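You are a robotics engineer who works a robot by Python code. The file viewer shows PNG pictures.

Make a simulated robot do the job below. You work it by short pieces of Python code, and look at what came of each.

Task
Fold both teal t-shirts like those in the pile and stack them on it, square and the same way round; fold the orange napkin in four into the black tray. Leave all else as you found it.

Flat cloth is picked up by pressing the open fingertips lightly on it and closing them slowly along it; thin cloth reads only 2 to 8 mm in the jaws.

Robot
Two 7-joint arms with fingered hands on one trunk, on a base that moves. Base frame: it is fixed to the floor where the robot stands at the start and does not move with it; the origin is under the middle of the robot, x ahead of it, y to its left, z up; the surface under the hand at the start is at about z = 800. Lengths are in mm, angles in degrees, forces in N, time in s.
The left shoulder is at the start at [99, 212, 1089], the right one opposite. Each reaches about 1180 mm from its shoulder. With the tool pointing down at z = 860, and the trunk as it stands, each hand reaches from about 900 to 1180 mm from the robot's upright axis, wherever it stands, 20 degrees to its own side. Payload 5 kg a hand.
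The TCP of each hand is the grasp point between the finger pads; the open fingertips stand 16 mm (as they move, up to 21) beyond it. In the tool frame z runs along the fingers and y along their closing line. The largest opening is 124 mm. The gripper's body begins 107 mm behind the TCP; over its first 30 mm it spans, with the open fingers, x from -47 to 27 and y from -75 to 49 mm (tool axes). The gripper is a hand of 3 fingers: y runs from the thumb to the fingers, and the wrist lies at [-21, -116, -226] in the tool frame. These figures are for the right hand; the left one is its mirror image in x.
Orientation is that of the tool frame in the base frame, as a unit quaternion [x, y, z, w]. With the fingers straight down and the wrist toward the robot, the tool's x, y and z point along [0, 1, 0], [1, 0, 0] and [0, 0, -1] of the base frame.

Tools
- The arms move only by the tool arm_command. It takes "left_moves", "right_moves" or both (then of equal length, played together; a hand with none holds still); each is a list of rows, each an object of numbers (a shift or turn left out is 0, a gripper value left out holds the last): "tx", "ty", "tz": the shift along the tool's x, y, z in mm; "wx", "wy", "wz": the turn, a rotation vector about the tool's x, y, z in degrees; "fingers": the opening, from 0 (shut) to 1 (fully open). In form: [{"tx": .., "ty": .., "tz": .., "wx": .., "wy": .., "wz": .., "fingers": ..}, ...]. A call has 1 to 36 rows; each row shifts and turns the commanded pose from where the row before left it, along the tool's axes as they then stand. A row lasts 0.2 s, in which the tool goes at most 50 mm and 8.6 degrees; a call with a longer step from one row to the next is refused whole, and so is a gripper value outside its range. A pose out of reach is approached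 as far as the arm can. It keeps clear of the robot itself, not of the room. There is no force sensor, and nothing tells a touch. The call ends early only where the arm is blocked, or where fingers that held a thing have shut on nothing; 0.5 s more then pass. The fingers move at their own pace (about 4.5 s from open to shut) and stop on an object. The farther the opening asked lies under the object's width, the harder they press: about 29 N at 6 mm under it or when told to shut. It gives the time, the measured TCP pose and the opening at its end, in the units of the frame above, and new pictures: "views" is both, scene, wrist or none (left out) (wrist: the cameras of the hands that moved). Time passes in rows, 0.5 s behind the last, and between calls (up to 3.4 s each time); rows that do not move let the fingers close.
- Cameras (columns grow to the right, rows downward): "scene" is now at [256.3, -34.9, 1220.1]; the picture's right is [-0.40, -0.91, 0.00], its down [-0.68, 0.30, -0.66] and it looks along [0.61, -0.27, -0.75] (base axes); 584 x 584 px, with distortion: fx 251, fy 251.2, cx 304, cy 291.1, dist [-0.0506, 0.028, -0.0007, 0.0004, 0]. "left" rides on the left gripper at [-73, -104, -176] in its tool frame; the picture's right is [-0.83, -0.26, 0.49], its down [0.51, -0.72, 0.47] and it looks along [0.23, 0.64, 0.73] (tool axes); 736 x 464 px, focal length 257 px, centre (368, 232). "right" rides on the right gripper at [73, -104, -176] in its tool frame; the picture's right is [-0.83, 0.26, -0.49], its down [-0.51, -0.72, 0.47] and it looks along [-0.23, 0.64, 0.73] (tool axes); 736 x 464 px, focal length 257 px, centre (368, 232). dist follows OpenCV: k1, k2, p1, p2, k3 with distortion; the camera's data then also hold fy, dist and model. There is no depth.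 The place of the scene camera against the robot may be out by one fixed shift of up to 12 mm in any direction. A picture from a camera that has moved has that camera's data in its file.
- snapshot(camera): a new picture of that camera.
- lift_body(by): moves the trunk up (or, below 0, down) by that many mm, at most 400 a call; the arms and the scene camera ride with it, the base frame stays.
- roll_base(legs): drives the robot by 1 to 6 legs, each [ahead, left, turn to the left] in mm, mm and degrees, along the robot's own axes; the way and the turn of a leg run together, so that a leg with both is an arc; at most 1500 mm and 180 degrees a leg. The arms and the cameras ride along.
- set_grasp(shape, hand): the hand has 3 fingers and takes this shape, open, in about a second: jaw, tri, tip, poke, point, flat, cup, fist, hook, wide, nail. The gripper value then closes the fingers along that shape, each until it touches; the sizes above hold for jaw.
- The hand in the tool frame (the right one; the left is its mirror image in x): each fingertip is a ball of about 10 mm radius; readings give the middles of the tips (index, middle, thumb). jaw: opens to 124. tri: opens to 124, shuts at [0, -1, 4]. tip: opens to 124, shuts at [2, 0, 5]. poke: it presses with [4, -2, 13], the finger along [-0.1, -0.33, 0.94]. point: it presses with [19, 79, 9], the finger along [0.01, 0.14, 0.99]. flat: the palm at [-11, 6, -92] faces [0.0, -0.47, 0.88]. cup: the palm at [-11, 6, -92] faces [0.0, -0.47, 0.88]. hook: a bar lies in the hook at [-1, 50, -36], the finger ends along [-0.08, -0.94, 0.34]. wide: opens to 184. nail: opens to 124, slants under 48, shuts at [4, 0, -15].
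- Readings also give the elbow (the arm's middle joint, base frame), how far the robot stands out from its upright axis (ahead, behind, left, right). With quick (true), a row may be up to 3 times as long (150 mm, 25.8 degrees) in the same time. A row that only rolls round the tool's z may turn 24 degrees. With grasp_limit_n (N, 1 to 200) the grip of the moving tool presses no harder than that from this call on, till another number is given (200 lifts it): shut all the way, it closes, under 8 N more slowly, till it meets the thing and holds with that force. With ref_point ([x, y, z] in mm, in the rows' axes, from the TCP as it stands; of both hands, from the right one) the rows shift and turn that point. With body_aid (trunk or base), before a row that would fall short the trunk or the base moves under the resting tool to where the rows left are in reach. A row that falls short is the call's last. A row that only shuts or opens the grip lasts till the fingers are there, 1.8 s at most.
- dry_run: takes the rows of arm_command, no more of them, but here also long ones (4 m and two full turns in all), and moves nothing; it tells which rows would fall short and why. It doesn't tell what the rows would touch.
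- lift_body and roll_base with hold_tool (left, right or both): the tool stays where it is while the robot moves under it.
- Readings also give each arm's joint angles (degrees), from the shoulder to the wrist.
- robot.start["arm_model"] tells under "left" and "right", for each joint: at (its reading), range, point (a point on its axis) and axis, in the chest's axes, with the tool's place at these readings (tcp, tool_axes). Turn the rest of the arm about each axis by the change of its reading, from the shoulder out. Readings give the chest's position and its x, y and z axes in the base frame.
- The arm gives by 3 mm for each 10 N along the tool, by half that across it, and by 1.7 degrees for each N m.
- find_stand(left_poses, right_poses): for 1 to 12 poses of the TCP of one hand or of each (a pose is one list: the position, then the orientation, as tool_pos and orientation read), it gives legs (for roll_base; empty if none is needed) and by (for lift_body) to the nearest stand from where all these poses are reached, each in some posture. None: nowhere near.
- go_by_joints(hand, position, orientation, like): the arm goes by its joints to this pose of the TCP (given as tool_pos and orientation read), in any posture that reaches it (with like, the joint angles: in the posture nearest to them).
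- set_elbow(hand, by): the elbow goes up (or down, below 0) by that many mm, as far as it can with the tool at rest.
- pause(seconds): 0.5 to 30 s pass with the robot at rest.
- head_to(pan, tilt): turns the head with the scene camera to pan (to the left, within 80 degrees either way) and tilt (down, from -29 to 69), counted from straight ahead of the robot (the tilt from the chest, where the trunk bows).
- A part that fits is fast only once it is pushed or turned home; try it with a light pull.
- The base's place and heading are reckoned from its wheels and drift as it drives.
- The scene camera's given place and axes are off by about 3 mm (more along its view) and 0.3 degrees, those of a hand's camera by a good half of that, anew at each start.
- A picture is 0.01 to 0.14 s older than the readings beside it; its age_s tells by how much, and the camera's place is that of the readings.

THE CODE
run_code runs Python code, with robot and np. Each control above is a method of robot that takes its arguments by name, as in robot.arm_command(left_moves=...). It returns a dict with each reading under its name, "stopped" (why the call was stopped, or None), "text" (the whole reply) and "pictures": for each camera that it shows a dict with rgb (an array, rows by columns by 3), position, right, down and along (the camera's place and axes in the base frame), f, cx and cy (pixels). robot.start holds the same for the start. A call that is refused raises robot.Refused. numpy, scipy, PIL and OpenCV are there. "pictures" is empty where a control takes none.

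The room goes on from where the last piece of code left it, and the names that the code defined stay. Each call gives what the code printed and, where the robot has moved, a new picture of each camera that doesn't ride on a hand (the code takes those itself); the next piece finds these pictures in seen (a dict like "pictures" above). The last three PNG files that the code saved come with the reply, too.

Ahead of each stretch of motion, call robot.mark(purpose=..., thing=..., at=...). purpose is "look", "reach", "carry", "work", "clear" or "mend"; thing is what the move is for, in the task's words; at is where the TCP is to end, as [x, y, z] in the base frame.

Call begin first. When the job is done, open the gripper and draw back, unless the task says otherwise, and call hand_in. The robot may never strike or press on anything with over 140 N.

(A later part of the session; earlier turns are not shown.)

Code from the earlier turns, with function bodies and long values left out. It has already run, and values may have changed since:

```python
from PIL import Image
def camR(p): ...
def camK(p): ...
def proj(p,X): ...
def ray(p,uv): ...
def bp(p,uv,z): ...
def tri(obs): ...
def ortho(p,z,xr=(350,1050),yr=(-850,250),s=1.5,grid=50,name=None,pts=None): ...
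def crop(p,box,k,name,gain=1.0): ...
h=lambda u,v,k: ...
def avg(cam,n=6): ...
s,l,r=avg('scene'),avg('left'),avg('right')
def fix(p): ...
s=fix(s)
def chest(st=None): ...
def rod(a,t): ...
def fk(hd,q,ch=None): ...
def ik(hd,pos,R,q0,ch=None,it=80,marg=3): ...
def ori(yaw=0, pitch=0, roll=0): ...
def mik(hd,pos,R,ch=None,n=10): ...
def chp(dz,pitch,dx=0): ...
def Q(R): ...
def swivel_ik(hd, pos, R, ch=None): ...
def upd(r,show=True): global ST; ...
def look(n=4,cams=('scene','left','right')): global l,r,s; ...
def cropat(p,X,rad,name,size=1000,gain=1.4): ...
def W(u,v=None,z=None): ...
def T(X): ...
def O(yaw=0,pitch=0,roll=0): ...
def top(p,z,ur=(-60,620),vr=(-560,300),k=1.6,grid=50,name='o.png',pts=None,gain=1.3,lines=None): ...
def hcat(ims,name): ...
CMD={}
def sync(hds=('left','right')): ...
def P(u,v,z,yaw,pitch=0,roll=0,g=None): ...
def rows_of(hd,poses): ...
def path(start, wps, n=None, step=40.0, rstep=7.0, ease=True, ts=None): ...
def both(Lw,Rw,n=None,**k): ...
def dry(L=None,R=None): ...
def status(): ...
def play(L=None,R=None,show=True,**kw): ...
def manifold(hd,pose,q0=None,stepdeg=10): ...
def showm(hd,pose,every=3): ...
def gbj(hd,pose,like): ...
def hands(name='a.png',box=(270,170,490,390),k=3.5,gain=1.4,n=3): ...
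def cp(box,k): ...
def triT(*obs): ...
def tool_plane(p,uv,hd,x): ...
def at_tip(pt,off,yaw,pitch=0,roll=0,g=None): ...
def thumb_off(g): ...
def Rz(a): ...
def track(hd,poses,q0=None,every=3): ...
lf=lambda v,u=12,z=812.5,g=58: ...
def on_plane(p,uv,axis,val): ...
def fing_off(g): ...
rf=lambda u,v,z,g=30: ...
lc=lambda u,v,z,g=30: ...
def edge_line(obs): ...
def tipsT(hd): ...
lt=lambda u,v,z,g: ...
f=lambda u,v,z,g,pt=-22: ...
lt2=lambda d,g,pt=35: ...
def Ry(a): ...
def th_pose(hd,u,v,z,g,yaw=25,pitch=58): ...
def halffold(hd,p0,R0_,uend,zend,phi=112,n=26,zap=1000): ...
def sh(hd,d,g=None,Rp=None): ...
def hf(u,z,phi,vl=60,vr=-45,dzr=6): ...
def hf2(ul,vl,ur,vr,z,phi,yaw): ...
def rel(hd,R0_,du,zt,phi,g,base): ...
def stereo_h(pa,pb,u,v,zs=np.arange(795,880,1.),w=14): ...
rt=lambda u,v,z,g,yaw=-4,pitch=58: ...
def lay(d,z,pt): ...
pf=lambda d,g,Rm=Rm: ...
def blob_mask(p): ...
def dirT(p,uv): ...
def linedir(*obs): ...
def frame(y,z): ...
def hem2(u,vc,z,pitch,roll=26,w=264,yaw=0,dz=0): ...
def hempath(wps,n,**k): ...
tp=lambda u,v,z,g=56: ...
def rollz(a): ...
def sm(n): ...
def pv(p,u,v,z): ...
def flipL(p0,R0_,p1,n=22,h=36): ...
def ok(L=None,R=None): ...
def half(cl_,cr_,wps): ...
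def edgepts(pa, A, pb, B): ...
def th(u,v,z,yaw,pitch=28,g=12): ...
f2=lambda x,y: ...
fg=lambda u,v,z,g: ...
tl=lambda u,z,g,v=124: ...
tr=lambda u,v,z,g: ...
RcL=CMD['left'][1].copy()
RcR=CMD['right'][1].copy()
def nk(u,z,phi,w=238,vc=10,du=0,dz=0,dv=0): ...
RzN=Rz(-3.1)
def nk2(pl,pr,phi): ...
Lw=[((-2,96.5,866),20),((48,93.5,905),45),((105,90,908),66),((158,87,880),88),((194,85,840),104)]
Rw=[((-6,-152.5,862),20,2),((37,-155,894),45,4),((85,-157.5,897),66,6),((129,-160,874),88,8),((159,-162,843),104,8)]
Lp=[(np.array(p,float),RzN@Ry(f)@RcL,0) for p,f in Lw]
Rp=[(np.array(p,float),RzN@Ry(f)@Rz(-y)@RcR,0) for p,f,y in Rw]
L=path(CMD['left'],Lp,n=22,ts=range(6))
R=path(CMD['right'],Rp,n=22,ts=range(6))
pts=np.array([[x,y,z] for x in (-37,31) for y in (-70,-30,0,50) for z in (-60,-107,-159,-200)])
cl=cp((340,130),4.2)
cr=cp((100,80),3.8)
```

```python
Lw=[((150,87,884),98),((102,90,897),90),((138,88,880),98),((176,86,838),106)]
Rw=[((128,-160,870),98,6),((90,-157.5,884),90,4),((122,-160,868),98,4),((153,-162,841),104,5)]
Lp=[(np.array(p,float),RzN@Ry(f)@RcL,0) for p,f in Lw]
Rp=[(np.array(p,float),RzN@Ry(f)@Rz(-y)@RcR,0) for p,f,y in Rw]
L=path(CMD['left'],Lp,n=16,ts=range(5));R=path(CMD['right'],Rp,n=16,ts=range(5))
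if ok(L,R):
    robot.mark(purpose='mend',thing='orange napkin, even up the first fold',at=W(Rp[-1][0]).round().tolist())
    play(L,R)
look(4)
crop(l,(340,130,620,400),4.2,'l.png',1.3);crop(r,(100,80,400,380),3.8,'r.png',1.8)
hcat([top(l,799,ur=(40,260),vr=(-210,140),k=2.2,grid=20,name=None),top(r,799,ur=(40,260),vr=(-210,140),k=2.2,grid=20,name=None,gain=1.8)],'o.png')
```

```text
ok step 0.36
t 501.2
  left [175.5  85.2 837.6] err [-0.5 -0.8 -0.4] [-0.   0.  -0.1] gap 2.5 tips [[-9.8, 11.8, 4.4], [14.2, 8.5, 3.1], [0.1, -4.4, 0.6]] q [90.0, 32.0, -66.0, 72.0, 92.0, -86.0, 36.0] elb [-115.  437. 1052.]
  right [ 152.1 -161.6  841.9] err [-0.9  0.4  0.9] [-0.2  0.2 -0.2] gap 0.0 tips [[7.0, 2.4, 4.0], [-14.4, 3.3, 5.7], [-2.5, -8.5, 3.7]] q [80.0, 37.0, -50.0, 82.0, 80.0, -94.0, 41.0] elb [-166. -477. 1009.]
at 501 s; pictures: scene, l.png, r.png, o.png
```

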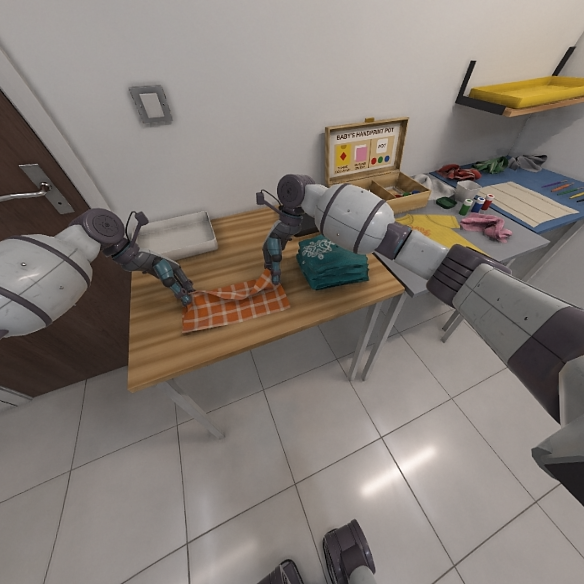

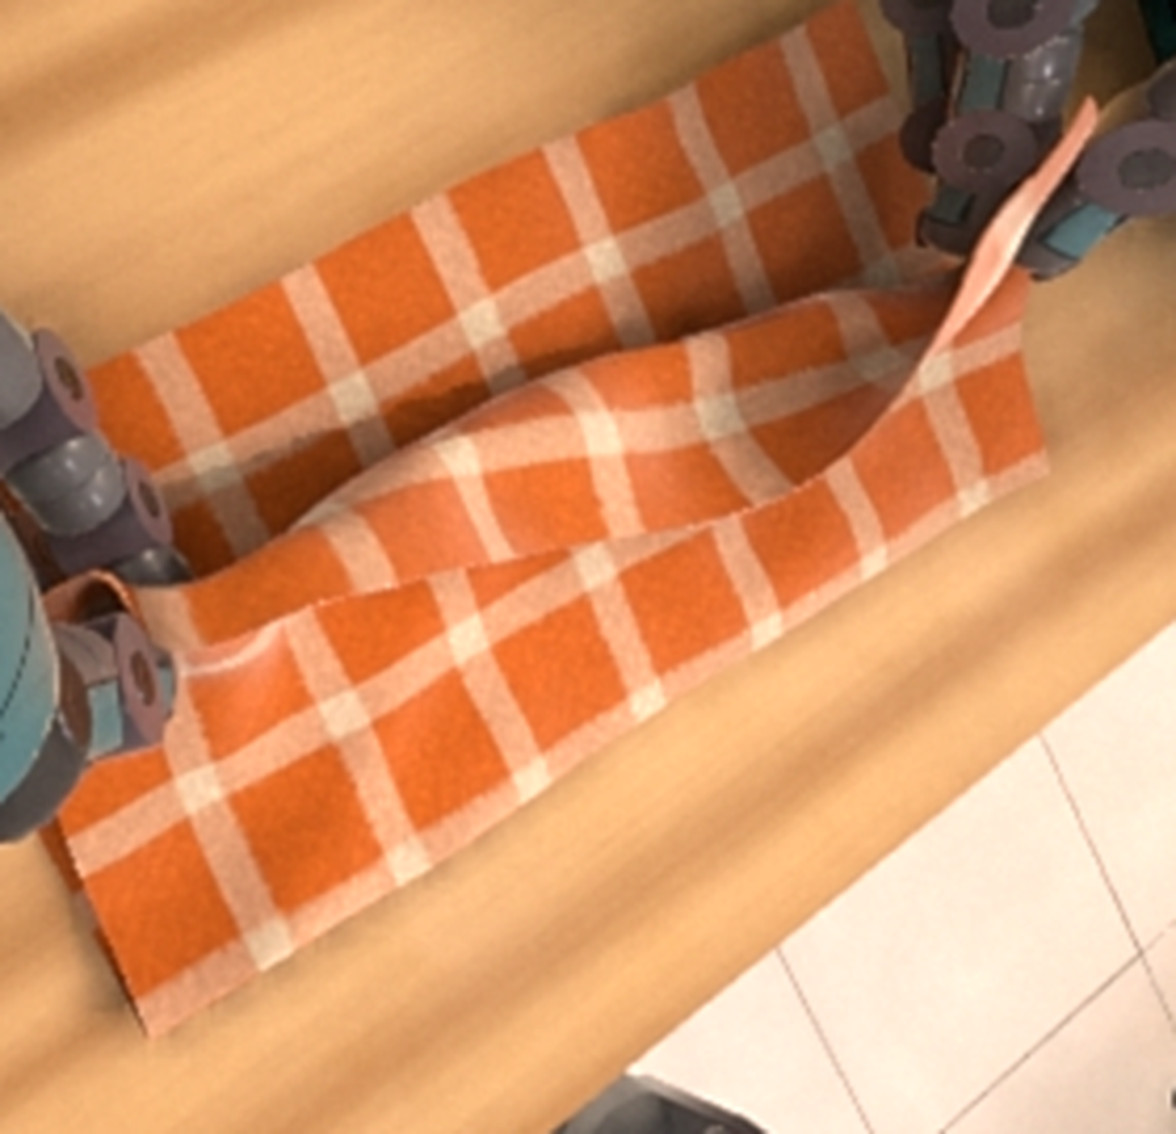

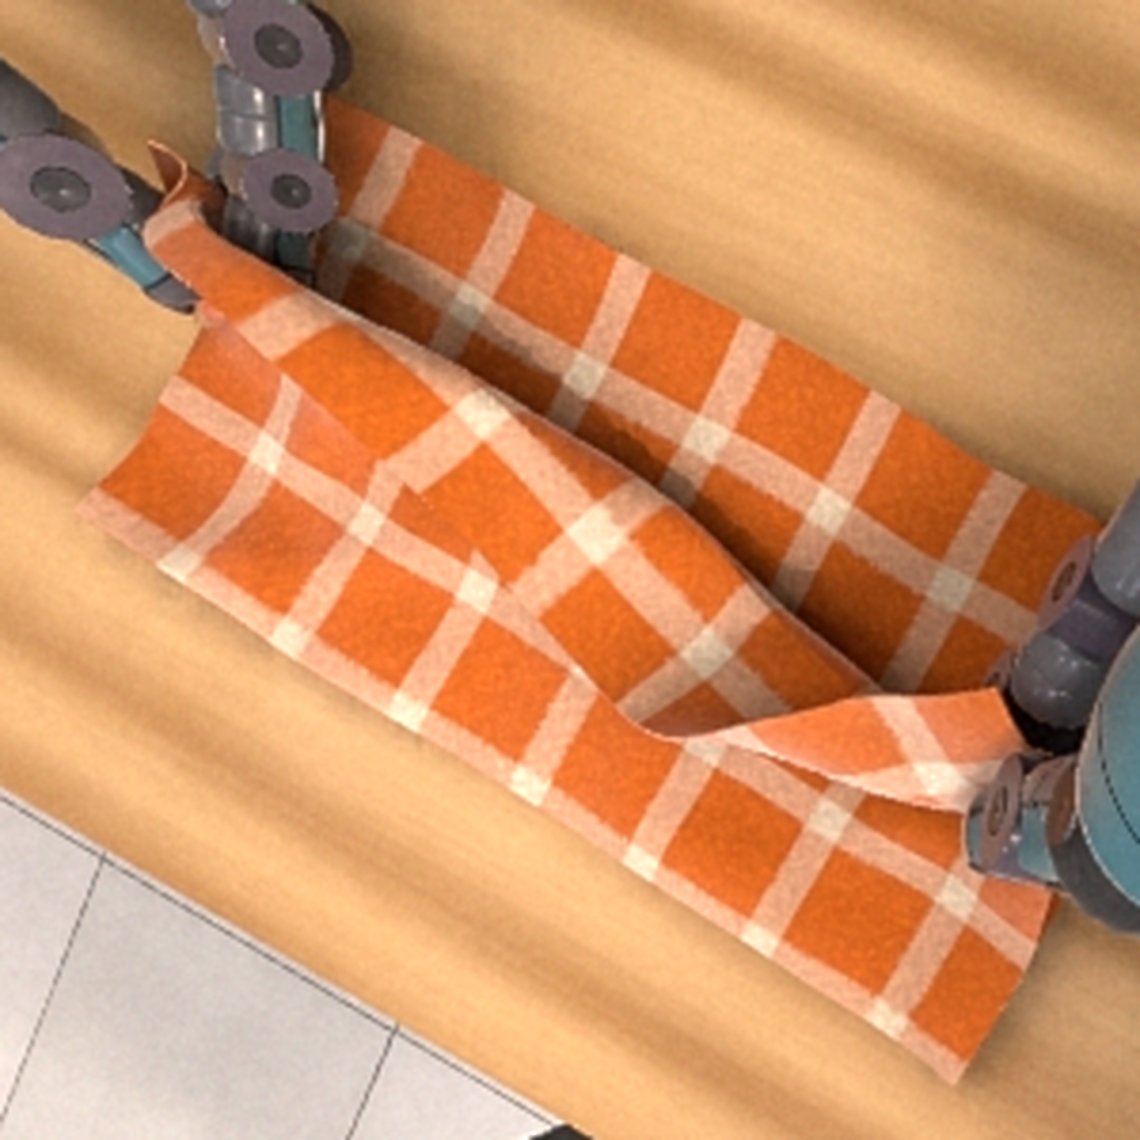

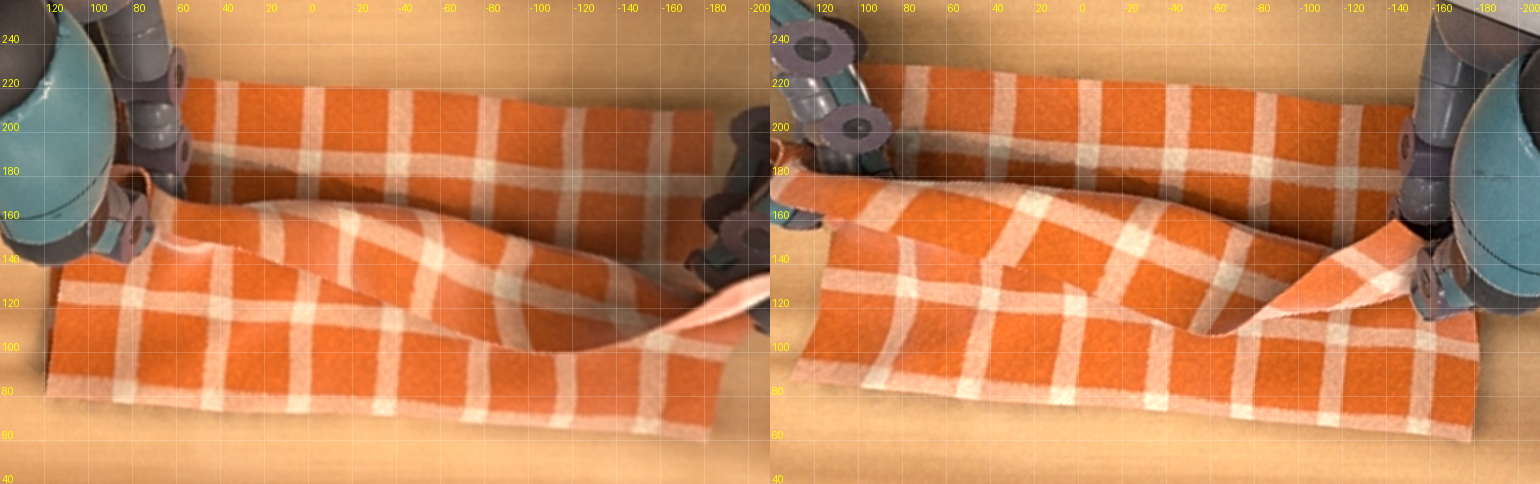

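```python
def prong(u,v,z,lean=35,g=90,yaw=88):
    Rm=Rz(yaw-90)@Ry(-lean)@ori(90)
    return (np.array([u,v,z],float)-Rm@np.array([9,0,5.]),Rm,g)
print(prong(100,-78,818)[1].round(2))
R0c=CMD['right'][1]
R=[sh('right',(0,0,1),g=10),sh('right',(2,0,2),g=22)]
R+=path(R[-1],[(np.array([196,-168,847.]),R0c,26),(np.array([204,-160,886.]),Rz(8)@Ry(-12)@R0c,50),prong(150,-115,900,lean=5,yaw=60),prong(100,-80,868,lean=28,yaw=84),prong(96,-78,835)],n=24,ts=[0,1.0,2,4.2,6,7])
if ok(None,R):
    robot.mark(purpose='work',thing='orange napkin, smooth the curled edge',at=W(R[-1][0]).round().tolist())
    play(None,R)
look(4)
crop(l,(340,100,660,400),3.8,'l.png',1.3);Image.fromarray(np.clip(r['rgb']*1.5,0,255).astype(np.uint8)).resize((1472,928)).save('r.png')
cropat(s,W([160,-40,820]),170,'o.png',1100)
```

```text
[[-0.82  0.03  0.57]
 [ 0.03  1.   -0.02]
 [-0.57  0.   -0.82]]
ok step 1.07
Traceback (most recent call last):
  File "code199", line 10, in <module>
    play(None,R)
    ~~~~^^^^^^^^
  File "code11", line 82, in play
    rr=upd(robot.arm_command(**k),False);CMD.update(new)
           ~~~~~~~~~~~~~~~~~^^^^^
Refused: row 11 steps farther than a row can; nothing moved
at 501 s; pictures: scene
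```

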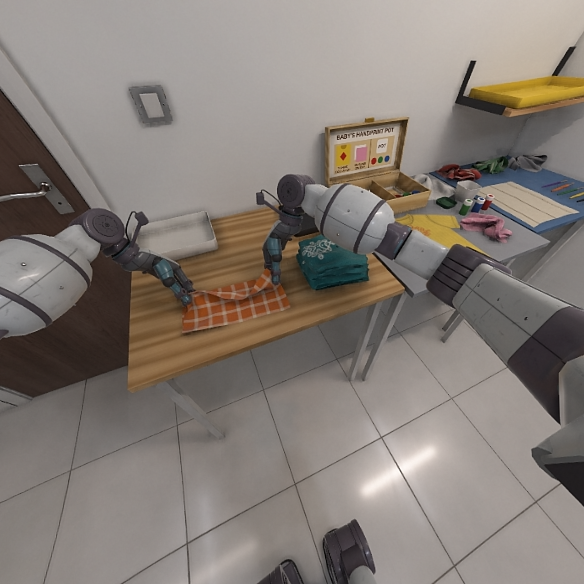

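```python
def ok(L=None,R=None):
    kw={}
    if L: kw['left_moves']=rows_of('left',L)[0]
    if R: kw['right_moves']=rows_of('right',R)[0]
    t=robot.dry_run(**kw)['text'];good='every row is in reach' in t
    mx=max(max(np.linalg.norm([x['tx'],x['ty'],x['tz']])/50,np.linalg.norm([x['wx'],x['wy'],x['wz']])/8.6) for v in kw.values() for x in v)
    print('ok' if good else t.split('\n')[0:2],'step',round(mx,2));return good and mx<=1
HB=np.array([[x,y,z] for x in (-37,31) for y in (-83,-30,0,60) for z in (-20,-60,-107,-159)]+[[-21+a,-116+b,-226+c] for a in(-45,45) for b in(-45,45) for c in(-45,45)]+[[73+a,-104+b,-176+c] for a in(-25,25) for b in(-25,25) for c in(-25,25)],float)
def pileclr(R):
    m=1e9
    for q in R:
        X=q[0]+HB@q[1].T;d=np.maximum(np.maximum(np.array([55,-472,700])-X,X-np.array([252,-253,907])),0);m=min(m,np.linalg.norm(d,axis=1).min())
    return round(m)
R=[sh('right',(0,0,1),g=10),sh('right',(2,0,2),g=22)]
R+=path(R[-1],[(np.array([196,-166,847.]),R0c,26),(np.array([204,-156,886.]),Rz(8)@Ry(-12)@R0c,50),prong(150,-112,900,lean=5,yaw=60),prong(100,-80,868,lean=28,yaw=84),prong(96,-78,835)],n=25,ts=[0,1.0,2,4.9,6.7,7.6])
print(pileclr(R))
if ok(None,R): play(None,R)
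look(4)
crop(l,(340,100,660,400),3.8,'l.png',1.3);Image.fromarray(np.clip(r['rgb']*1.5,0,255).astype(np.uint8)).resize((1472,928)).save('r.png')
cropat(s,W([160,-40,820]),170,'o.png',1100)
```

```text
18
ok step 0.84
t 507.9
  left [175.5  85.3 837.5] err [-0.5 -0.7 -0.5] [-0.   0.  -0.1] gap 2.5 tips [[-9.8, 11.8, 4.4], [14.2, 8.5, 3.1], [0.1, -4.4, 0.6]] q [90.0, 32.0, -66.0, 72.0, 92.0, -86.0, 36.0] elb [-115.  437. 1052.]
  right [100.3 -77.4 845.1] err [-0.2  0.8  0.8] [-0.2  0.1 -0.1] gap 87.8 tips [[8.8, 54.0, 5.7], [-15.6, 53.7, 5.3], [0.7, -56.2, 2.2]] q [69.0, 49.0, -57.0, 121.0, 51.0, -50.0, -37.0] elb [-261. -554.  993.]
o.png (166, 226, 302, 362) 8.088235294117647
at 508 s; pictures: scene, l.png, r.png, o.png
```

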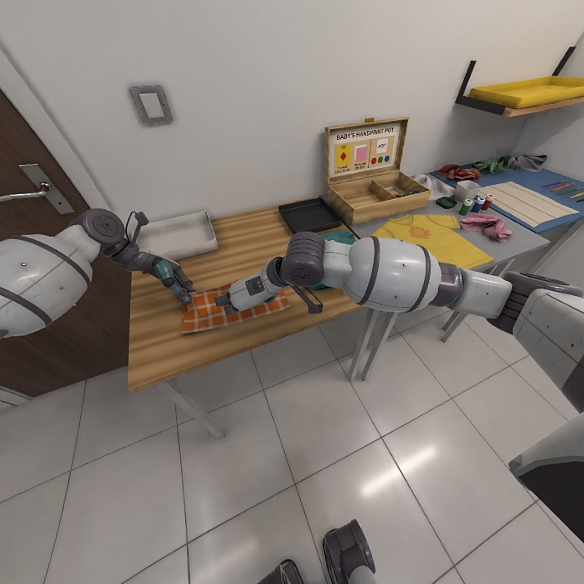

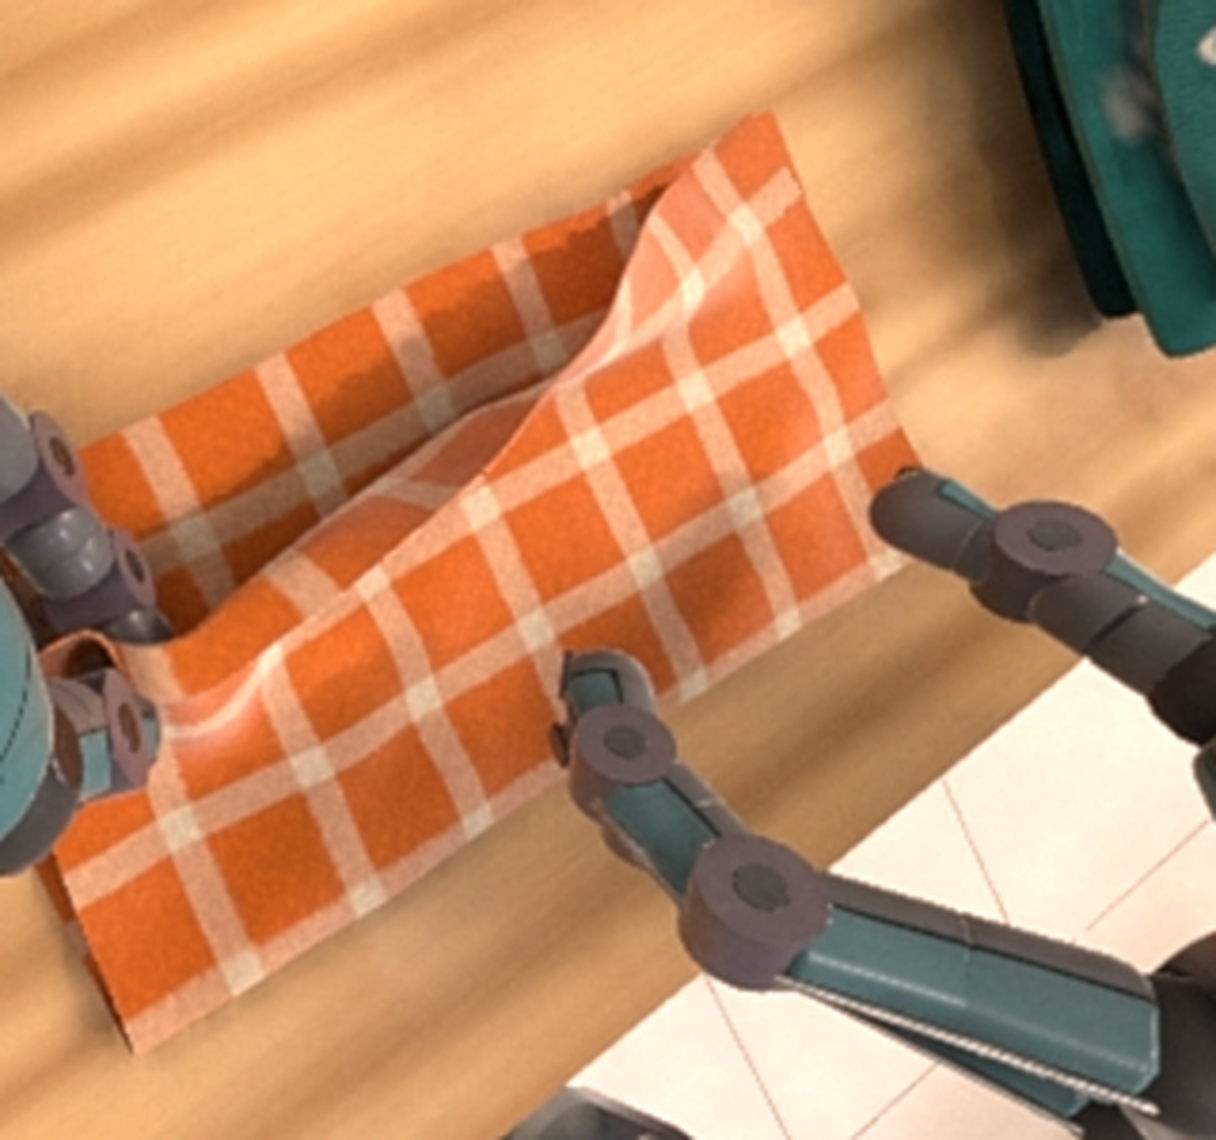

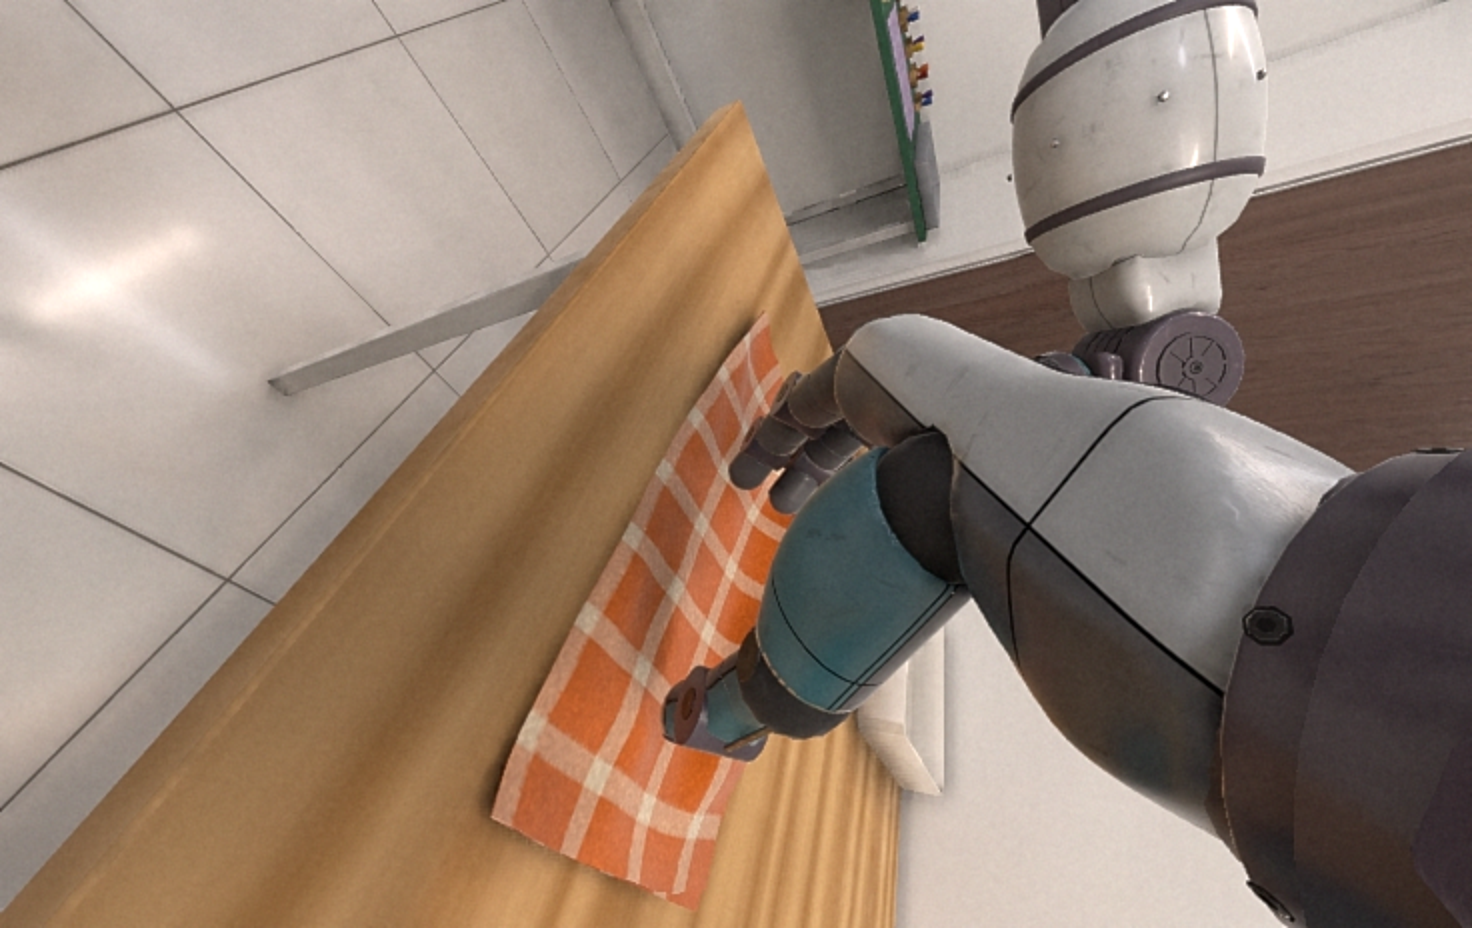

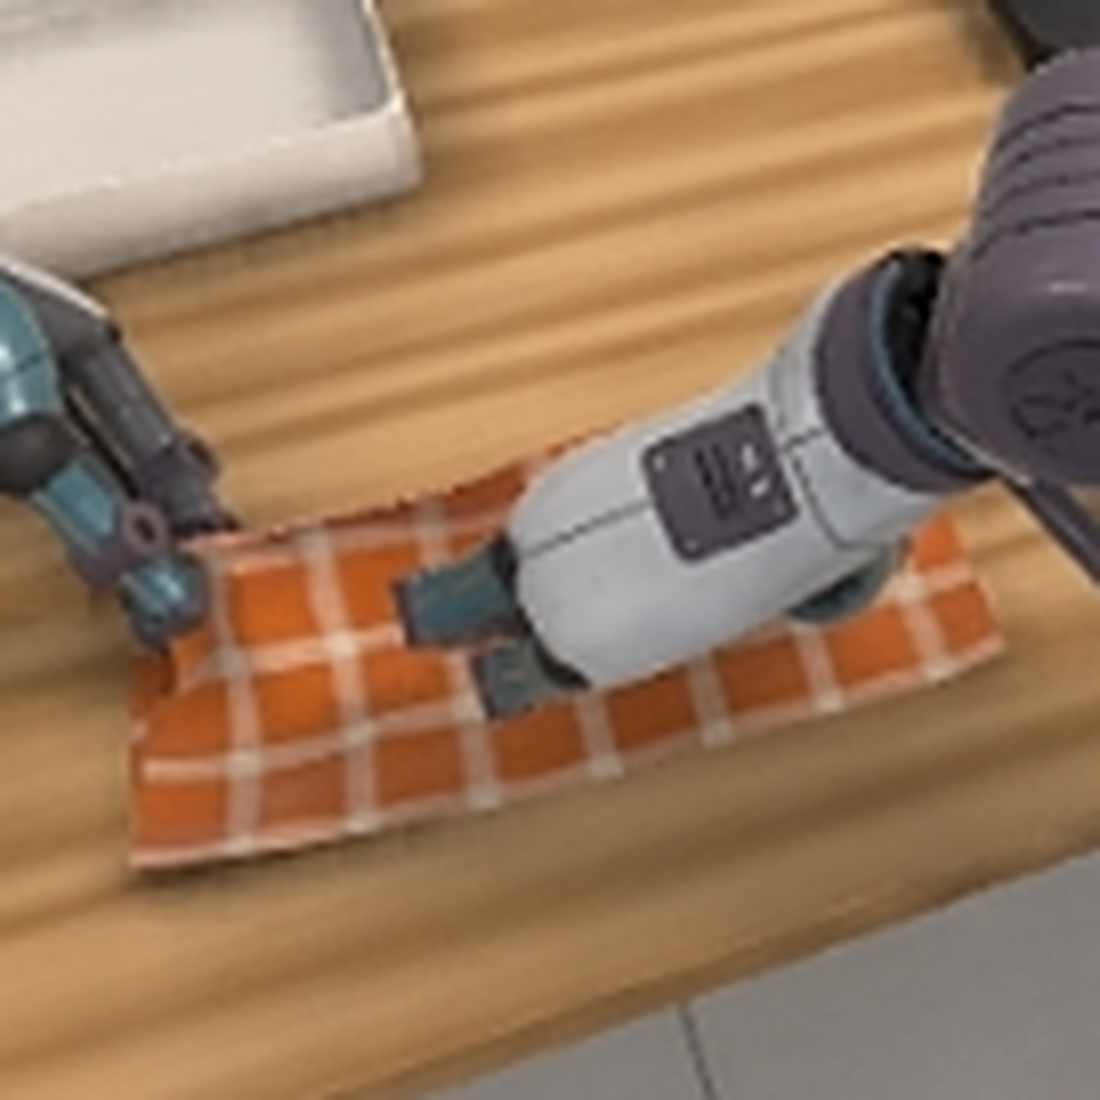

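```python
L0c=CMD['left'][1]
R=path(CMD['right'],[prong(122,-70,821),prong(160,-68,818.5),prong(192,-70,818)],n=9)
L=[CMD['left']]*9
L2=[sh('left',(0,0,1),g=10),sh('left',(2,0,2),g=22)]
L2+=path(L2[-1],[(np.array([222,90,842.]),L0c,26),(np.array([230,88,884.]),Ry(-14)@L0c,60),P(190,70,890,-12,-14,g=90)],n=14,ts=[0,1,2,3.6])
R2=[R[-1]]*7+path(R[-1],[prong(190,-74,850,lean=28),prong(160,-100,862,lean=8)],n=9)
print(pileclr(R+R2))
if ok(L+L2,R+R2): play(L+L2,R+R2)
look(4)
Image.fromarray(l['rgb']).resize((1472,928)).save('l.png');Image.fromarray(np.clip(r['rgb']*1.5,0,255).astype(np.uint8)).resize((1472,928)).save('r.png')
top(s,804,ur=(-20,320),vr=(-240,180),k=2.4,name='o.png')
```

```text
61
ok step 0.66
t 513.4
  left [190.2  69.6 889.7] err [ 0.2 -0.4 -0.3] [-0.1  0.   0.1] gap 90.2 tips [[-8.8, 53.6, 5.5], [15.6, 55.7, 5.7], [0.1, -55.4, 3.4]] q [98.0, 36.0, -76.0, 99.0, 58.0, -80.0, 49.0] elb [-112.  468. 1107.]
  right [167.6 -99.6 868.8] err [-0.6  0.7  0.6] [-0.1 -0.2 -0. ] gap 87.9 tips [[8.8, 54.0, 5.7], [-15.6, 53.7, 5.3], [0.7, -56.2, 2.2]] q [82.0, 41.0, -57.0, 97.0, 85.0, -68.0, -47.0] elb [-176. -504. 1030.]
at 513 s; pictures: scene, l.png, r.png, o.png
```

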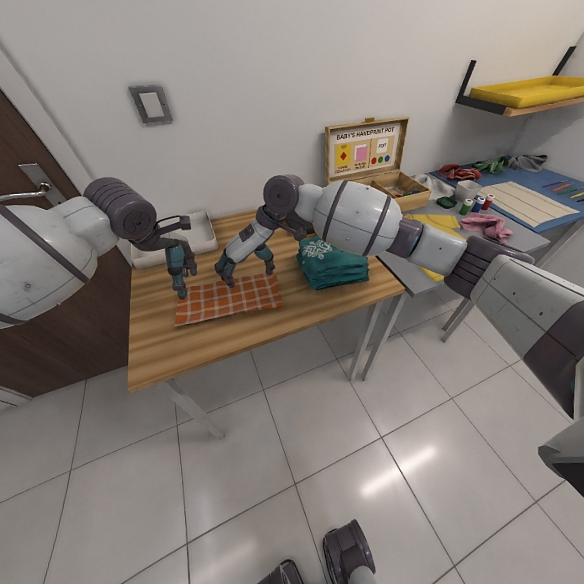

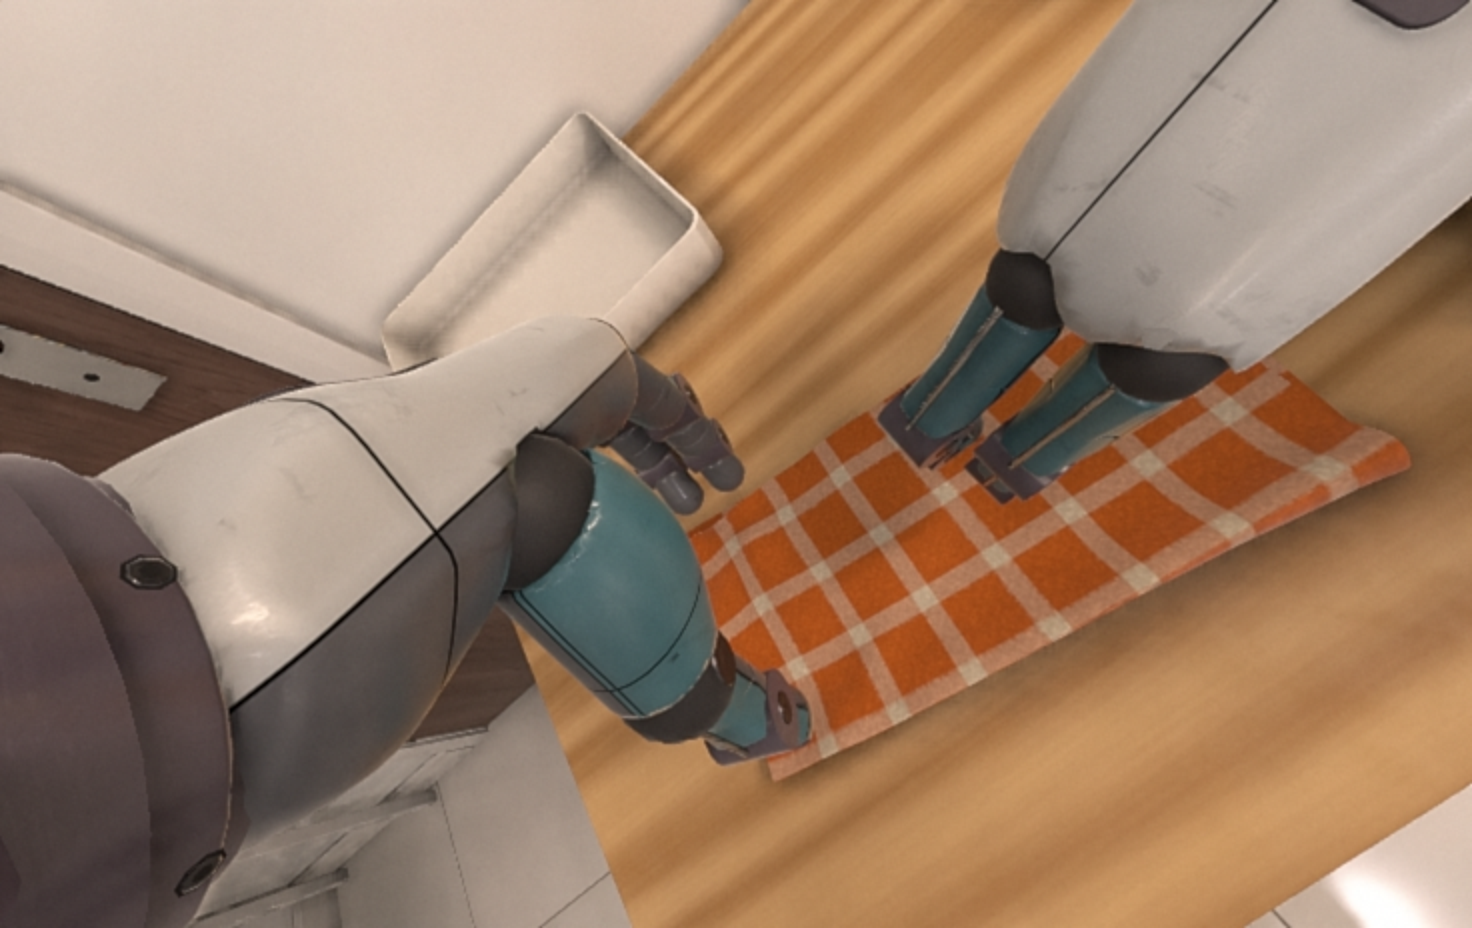

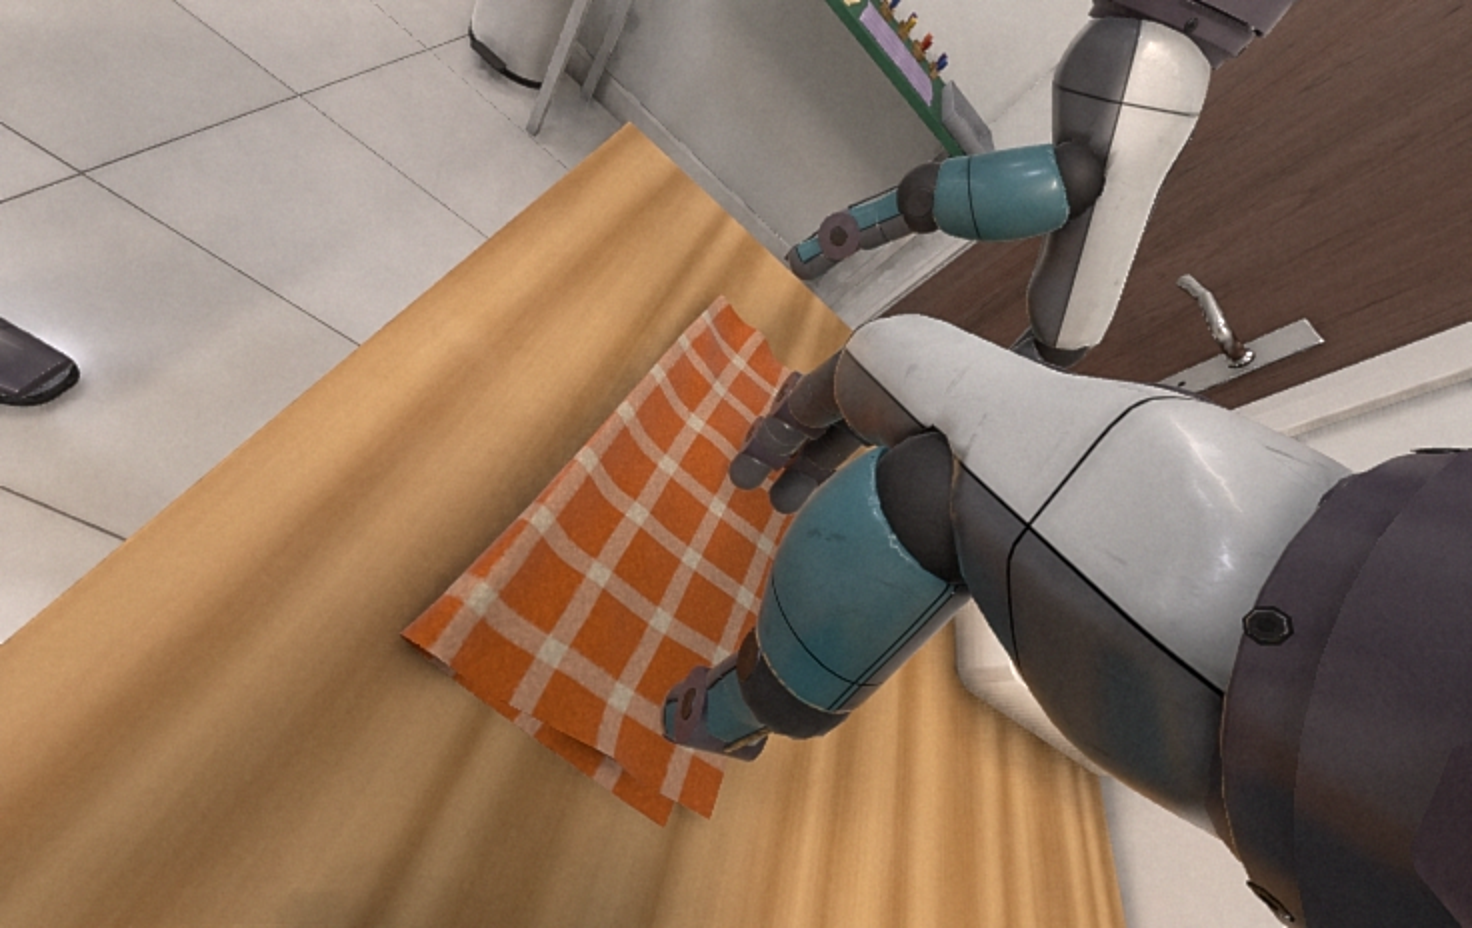

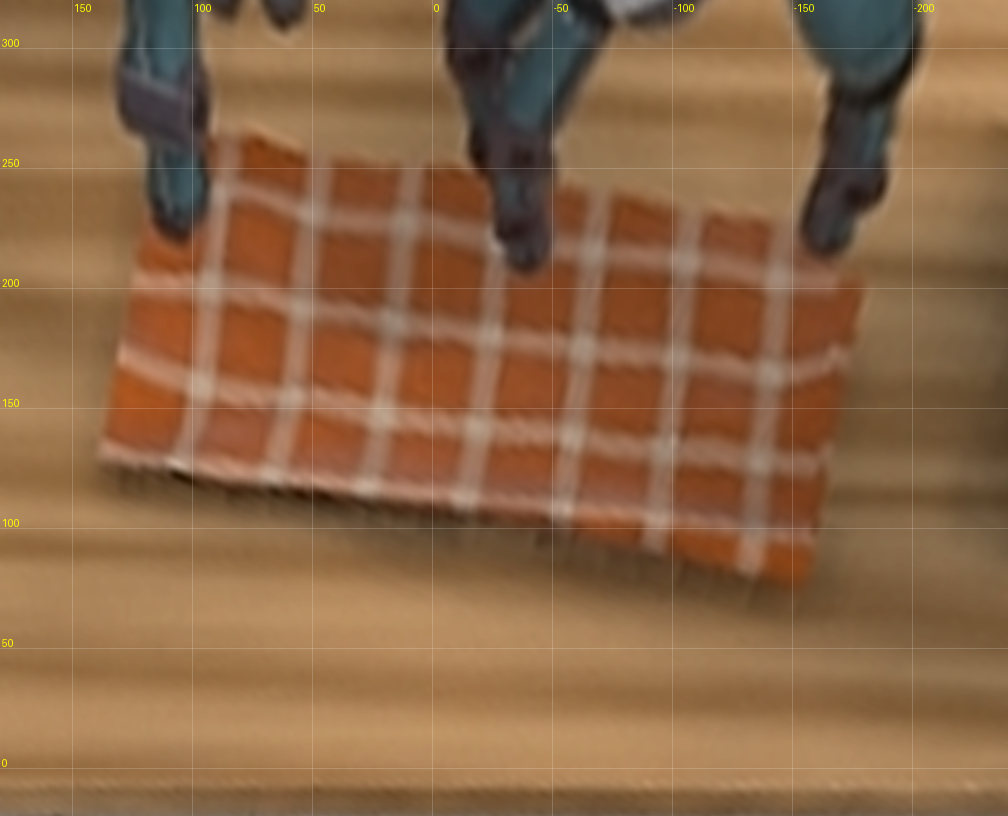

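```python
a=top(r,801,ur=(60,290),vr=(-200,160),k=3.2,grid=20,name=None,gain=1.9)
b=top(l,801,ur=(60,290),vr=(-200,160),k=3.2,grid=20,name=None,gain=1.3)
a.save('r.png');b.save('l.png')
cropat(s,W([200,100,805]),90,'o.png',900)
```

```text
o.png (152, 269, 218, 335) 13.636363636363637
at 513 s; pictures: r.png, l.png, o.png
```

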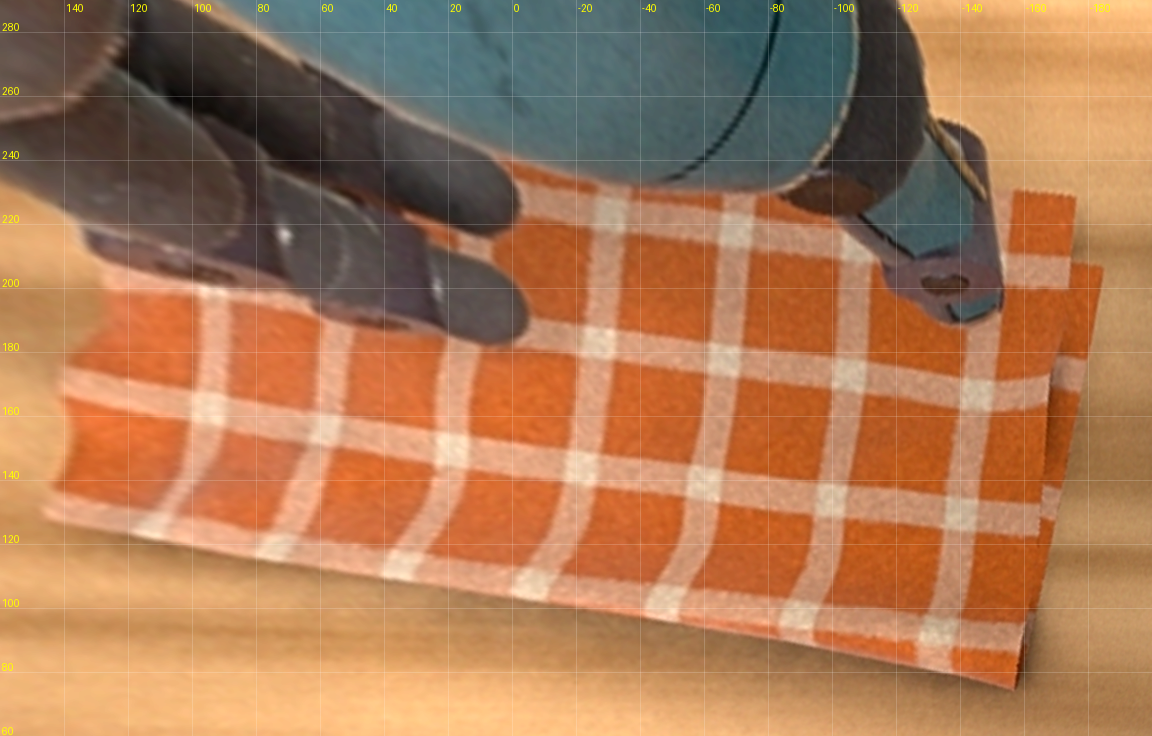

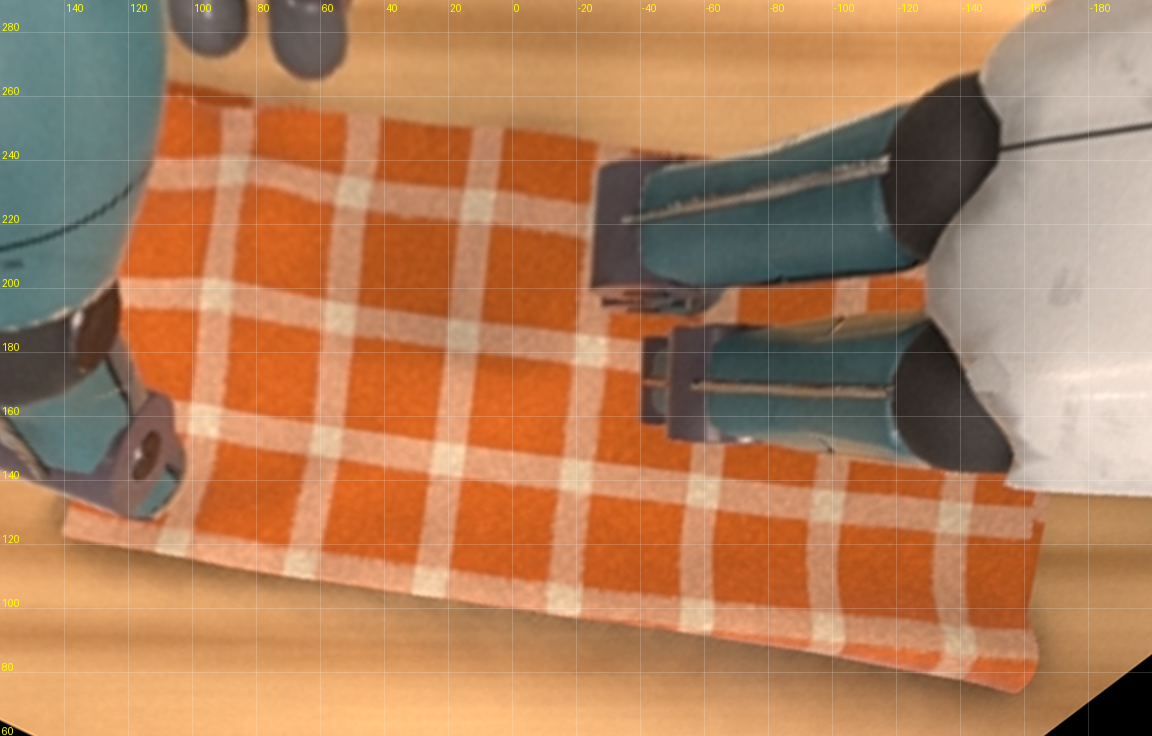

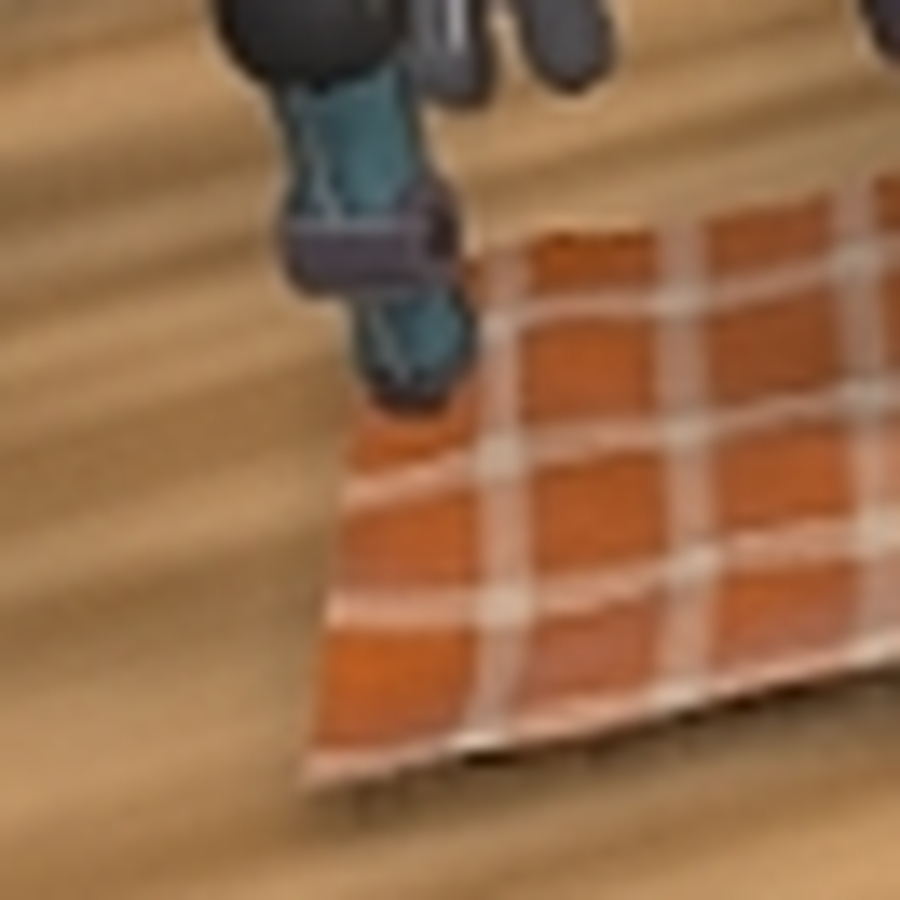

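```python
L=path(CMD['left'],[th(152,110,835,-10,8,g=84),th(148,112,810.5,-10,10,g=84)],n=9)
R=path(CMD['right'],[th(221,-161,835,86,9,g=90),th(224,-162,811,86,10,g=90)],n=9)
print(pileclr(R))
if ok(L,R):
    robot.mark(purpose='mend',thing='orange napkin, square the top layer',at=W(R[-1][0]).round().tolist())
    play(L,R)
look(3)
crop(r,(240,240,440,440),5,'r.png',1.8)
top(s,803,ur=(40,300),vr=(-220,180),k=2.6,name='o.png')
```

```text
44
ok step 0.4
t 515.7
  left [197.9 102.2 824.6] err [-0.8 -0.8  1. ] [ 0.1  0.2 -0.1] gap 85.3 tips [[-8.9, 52.5, 4.2], [16.8, 52.1, 5.5], [-0.2, -52.7, 3.1]] q [87.0, 45.0, -78.0, 109.0, 26.0, -62.0, 64.0] elb [-182.  524. 1057.]
  right [ 226.9 -107.4  828.3] err [-0.9  0.3  3.6] [-0.3 -0.1 -0.2] gap 87.4 tips [[8.8, 54.0, 5.7], [-15.6, 53.7, 5.3], [0.7, -56.2, 2.2]] q [81.0, 35.0, -53.0, 77.0, 97.0, -70.0, -60.0] elb [-156. -461. 1007.]
at 516 s; pictures: scene, r.png, o.png
```

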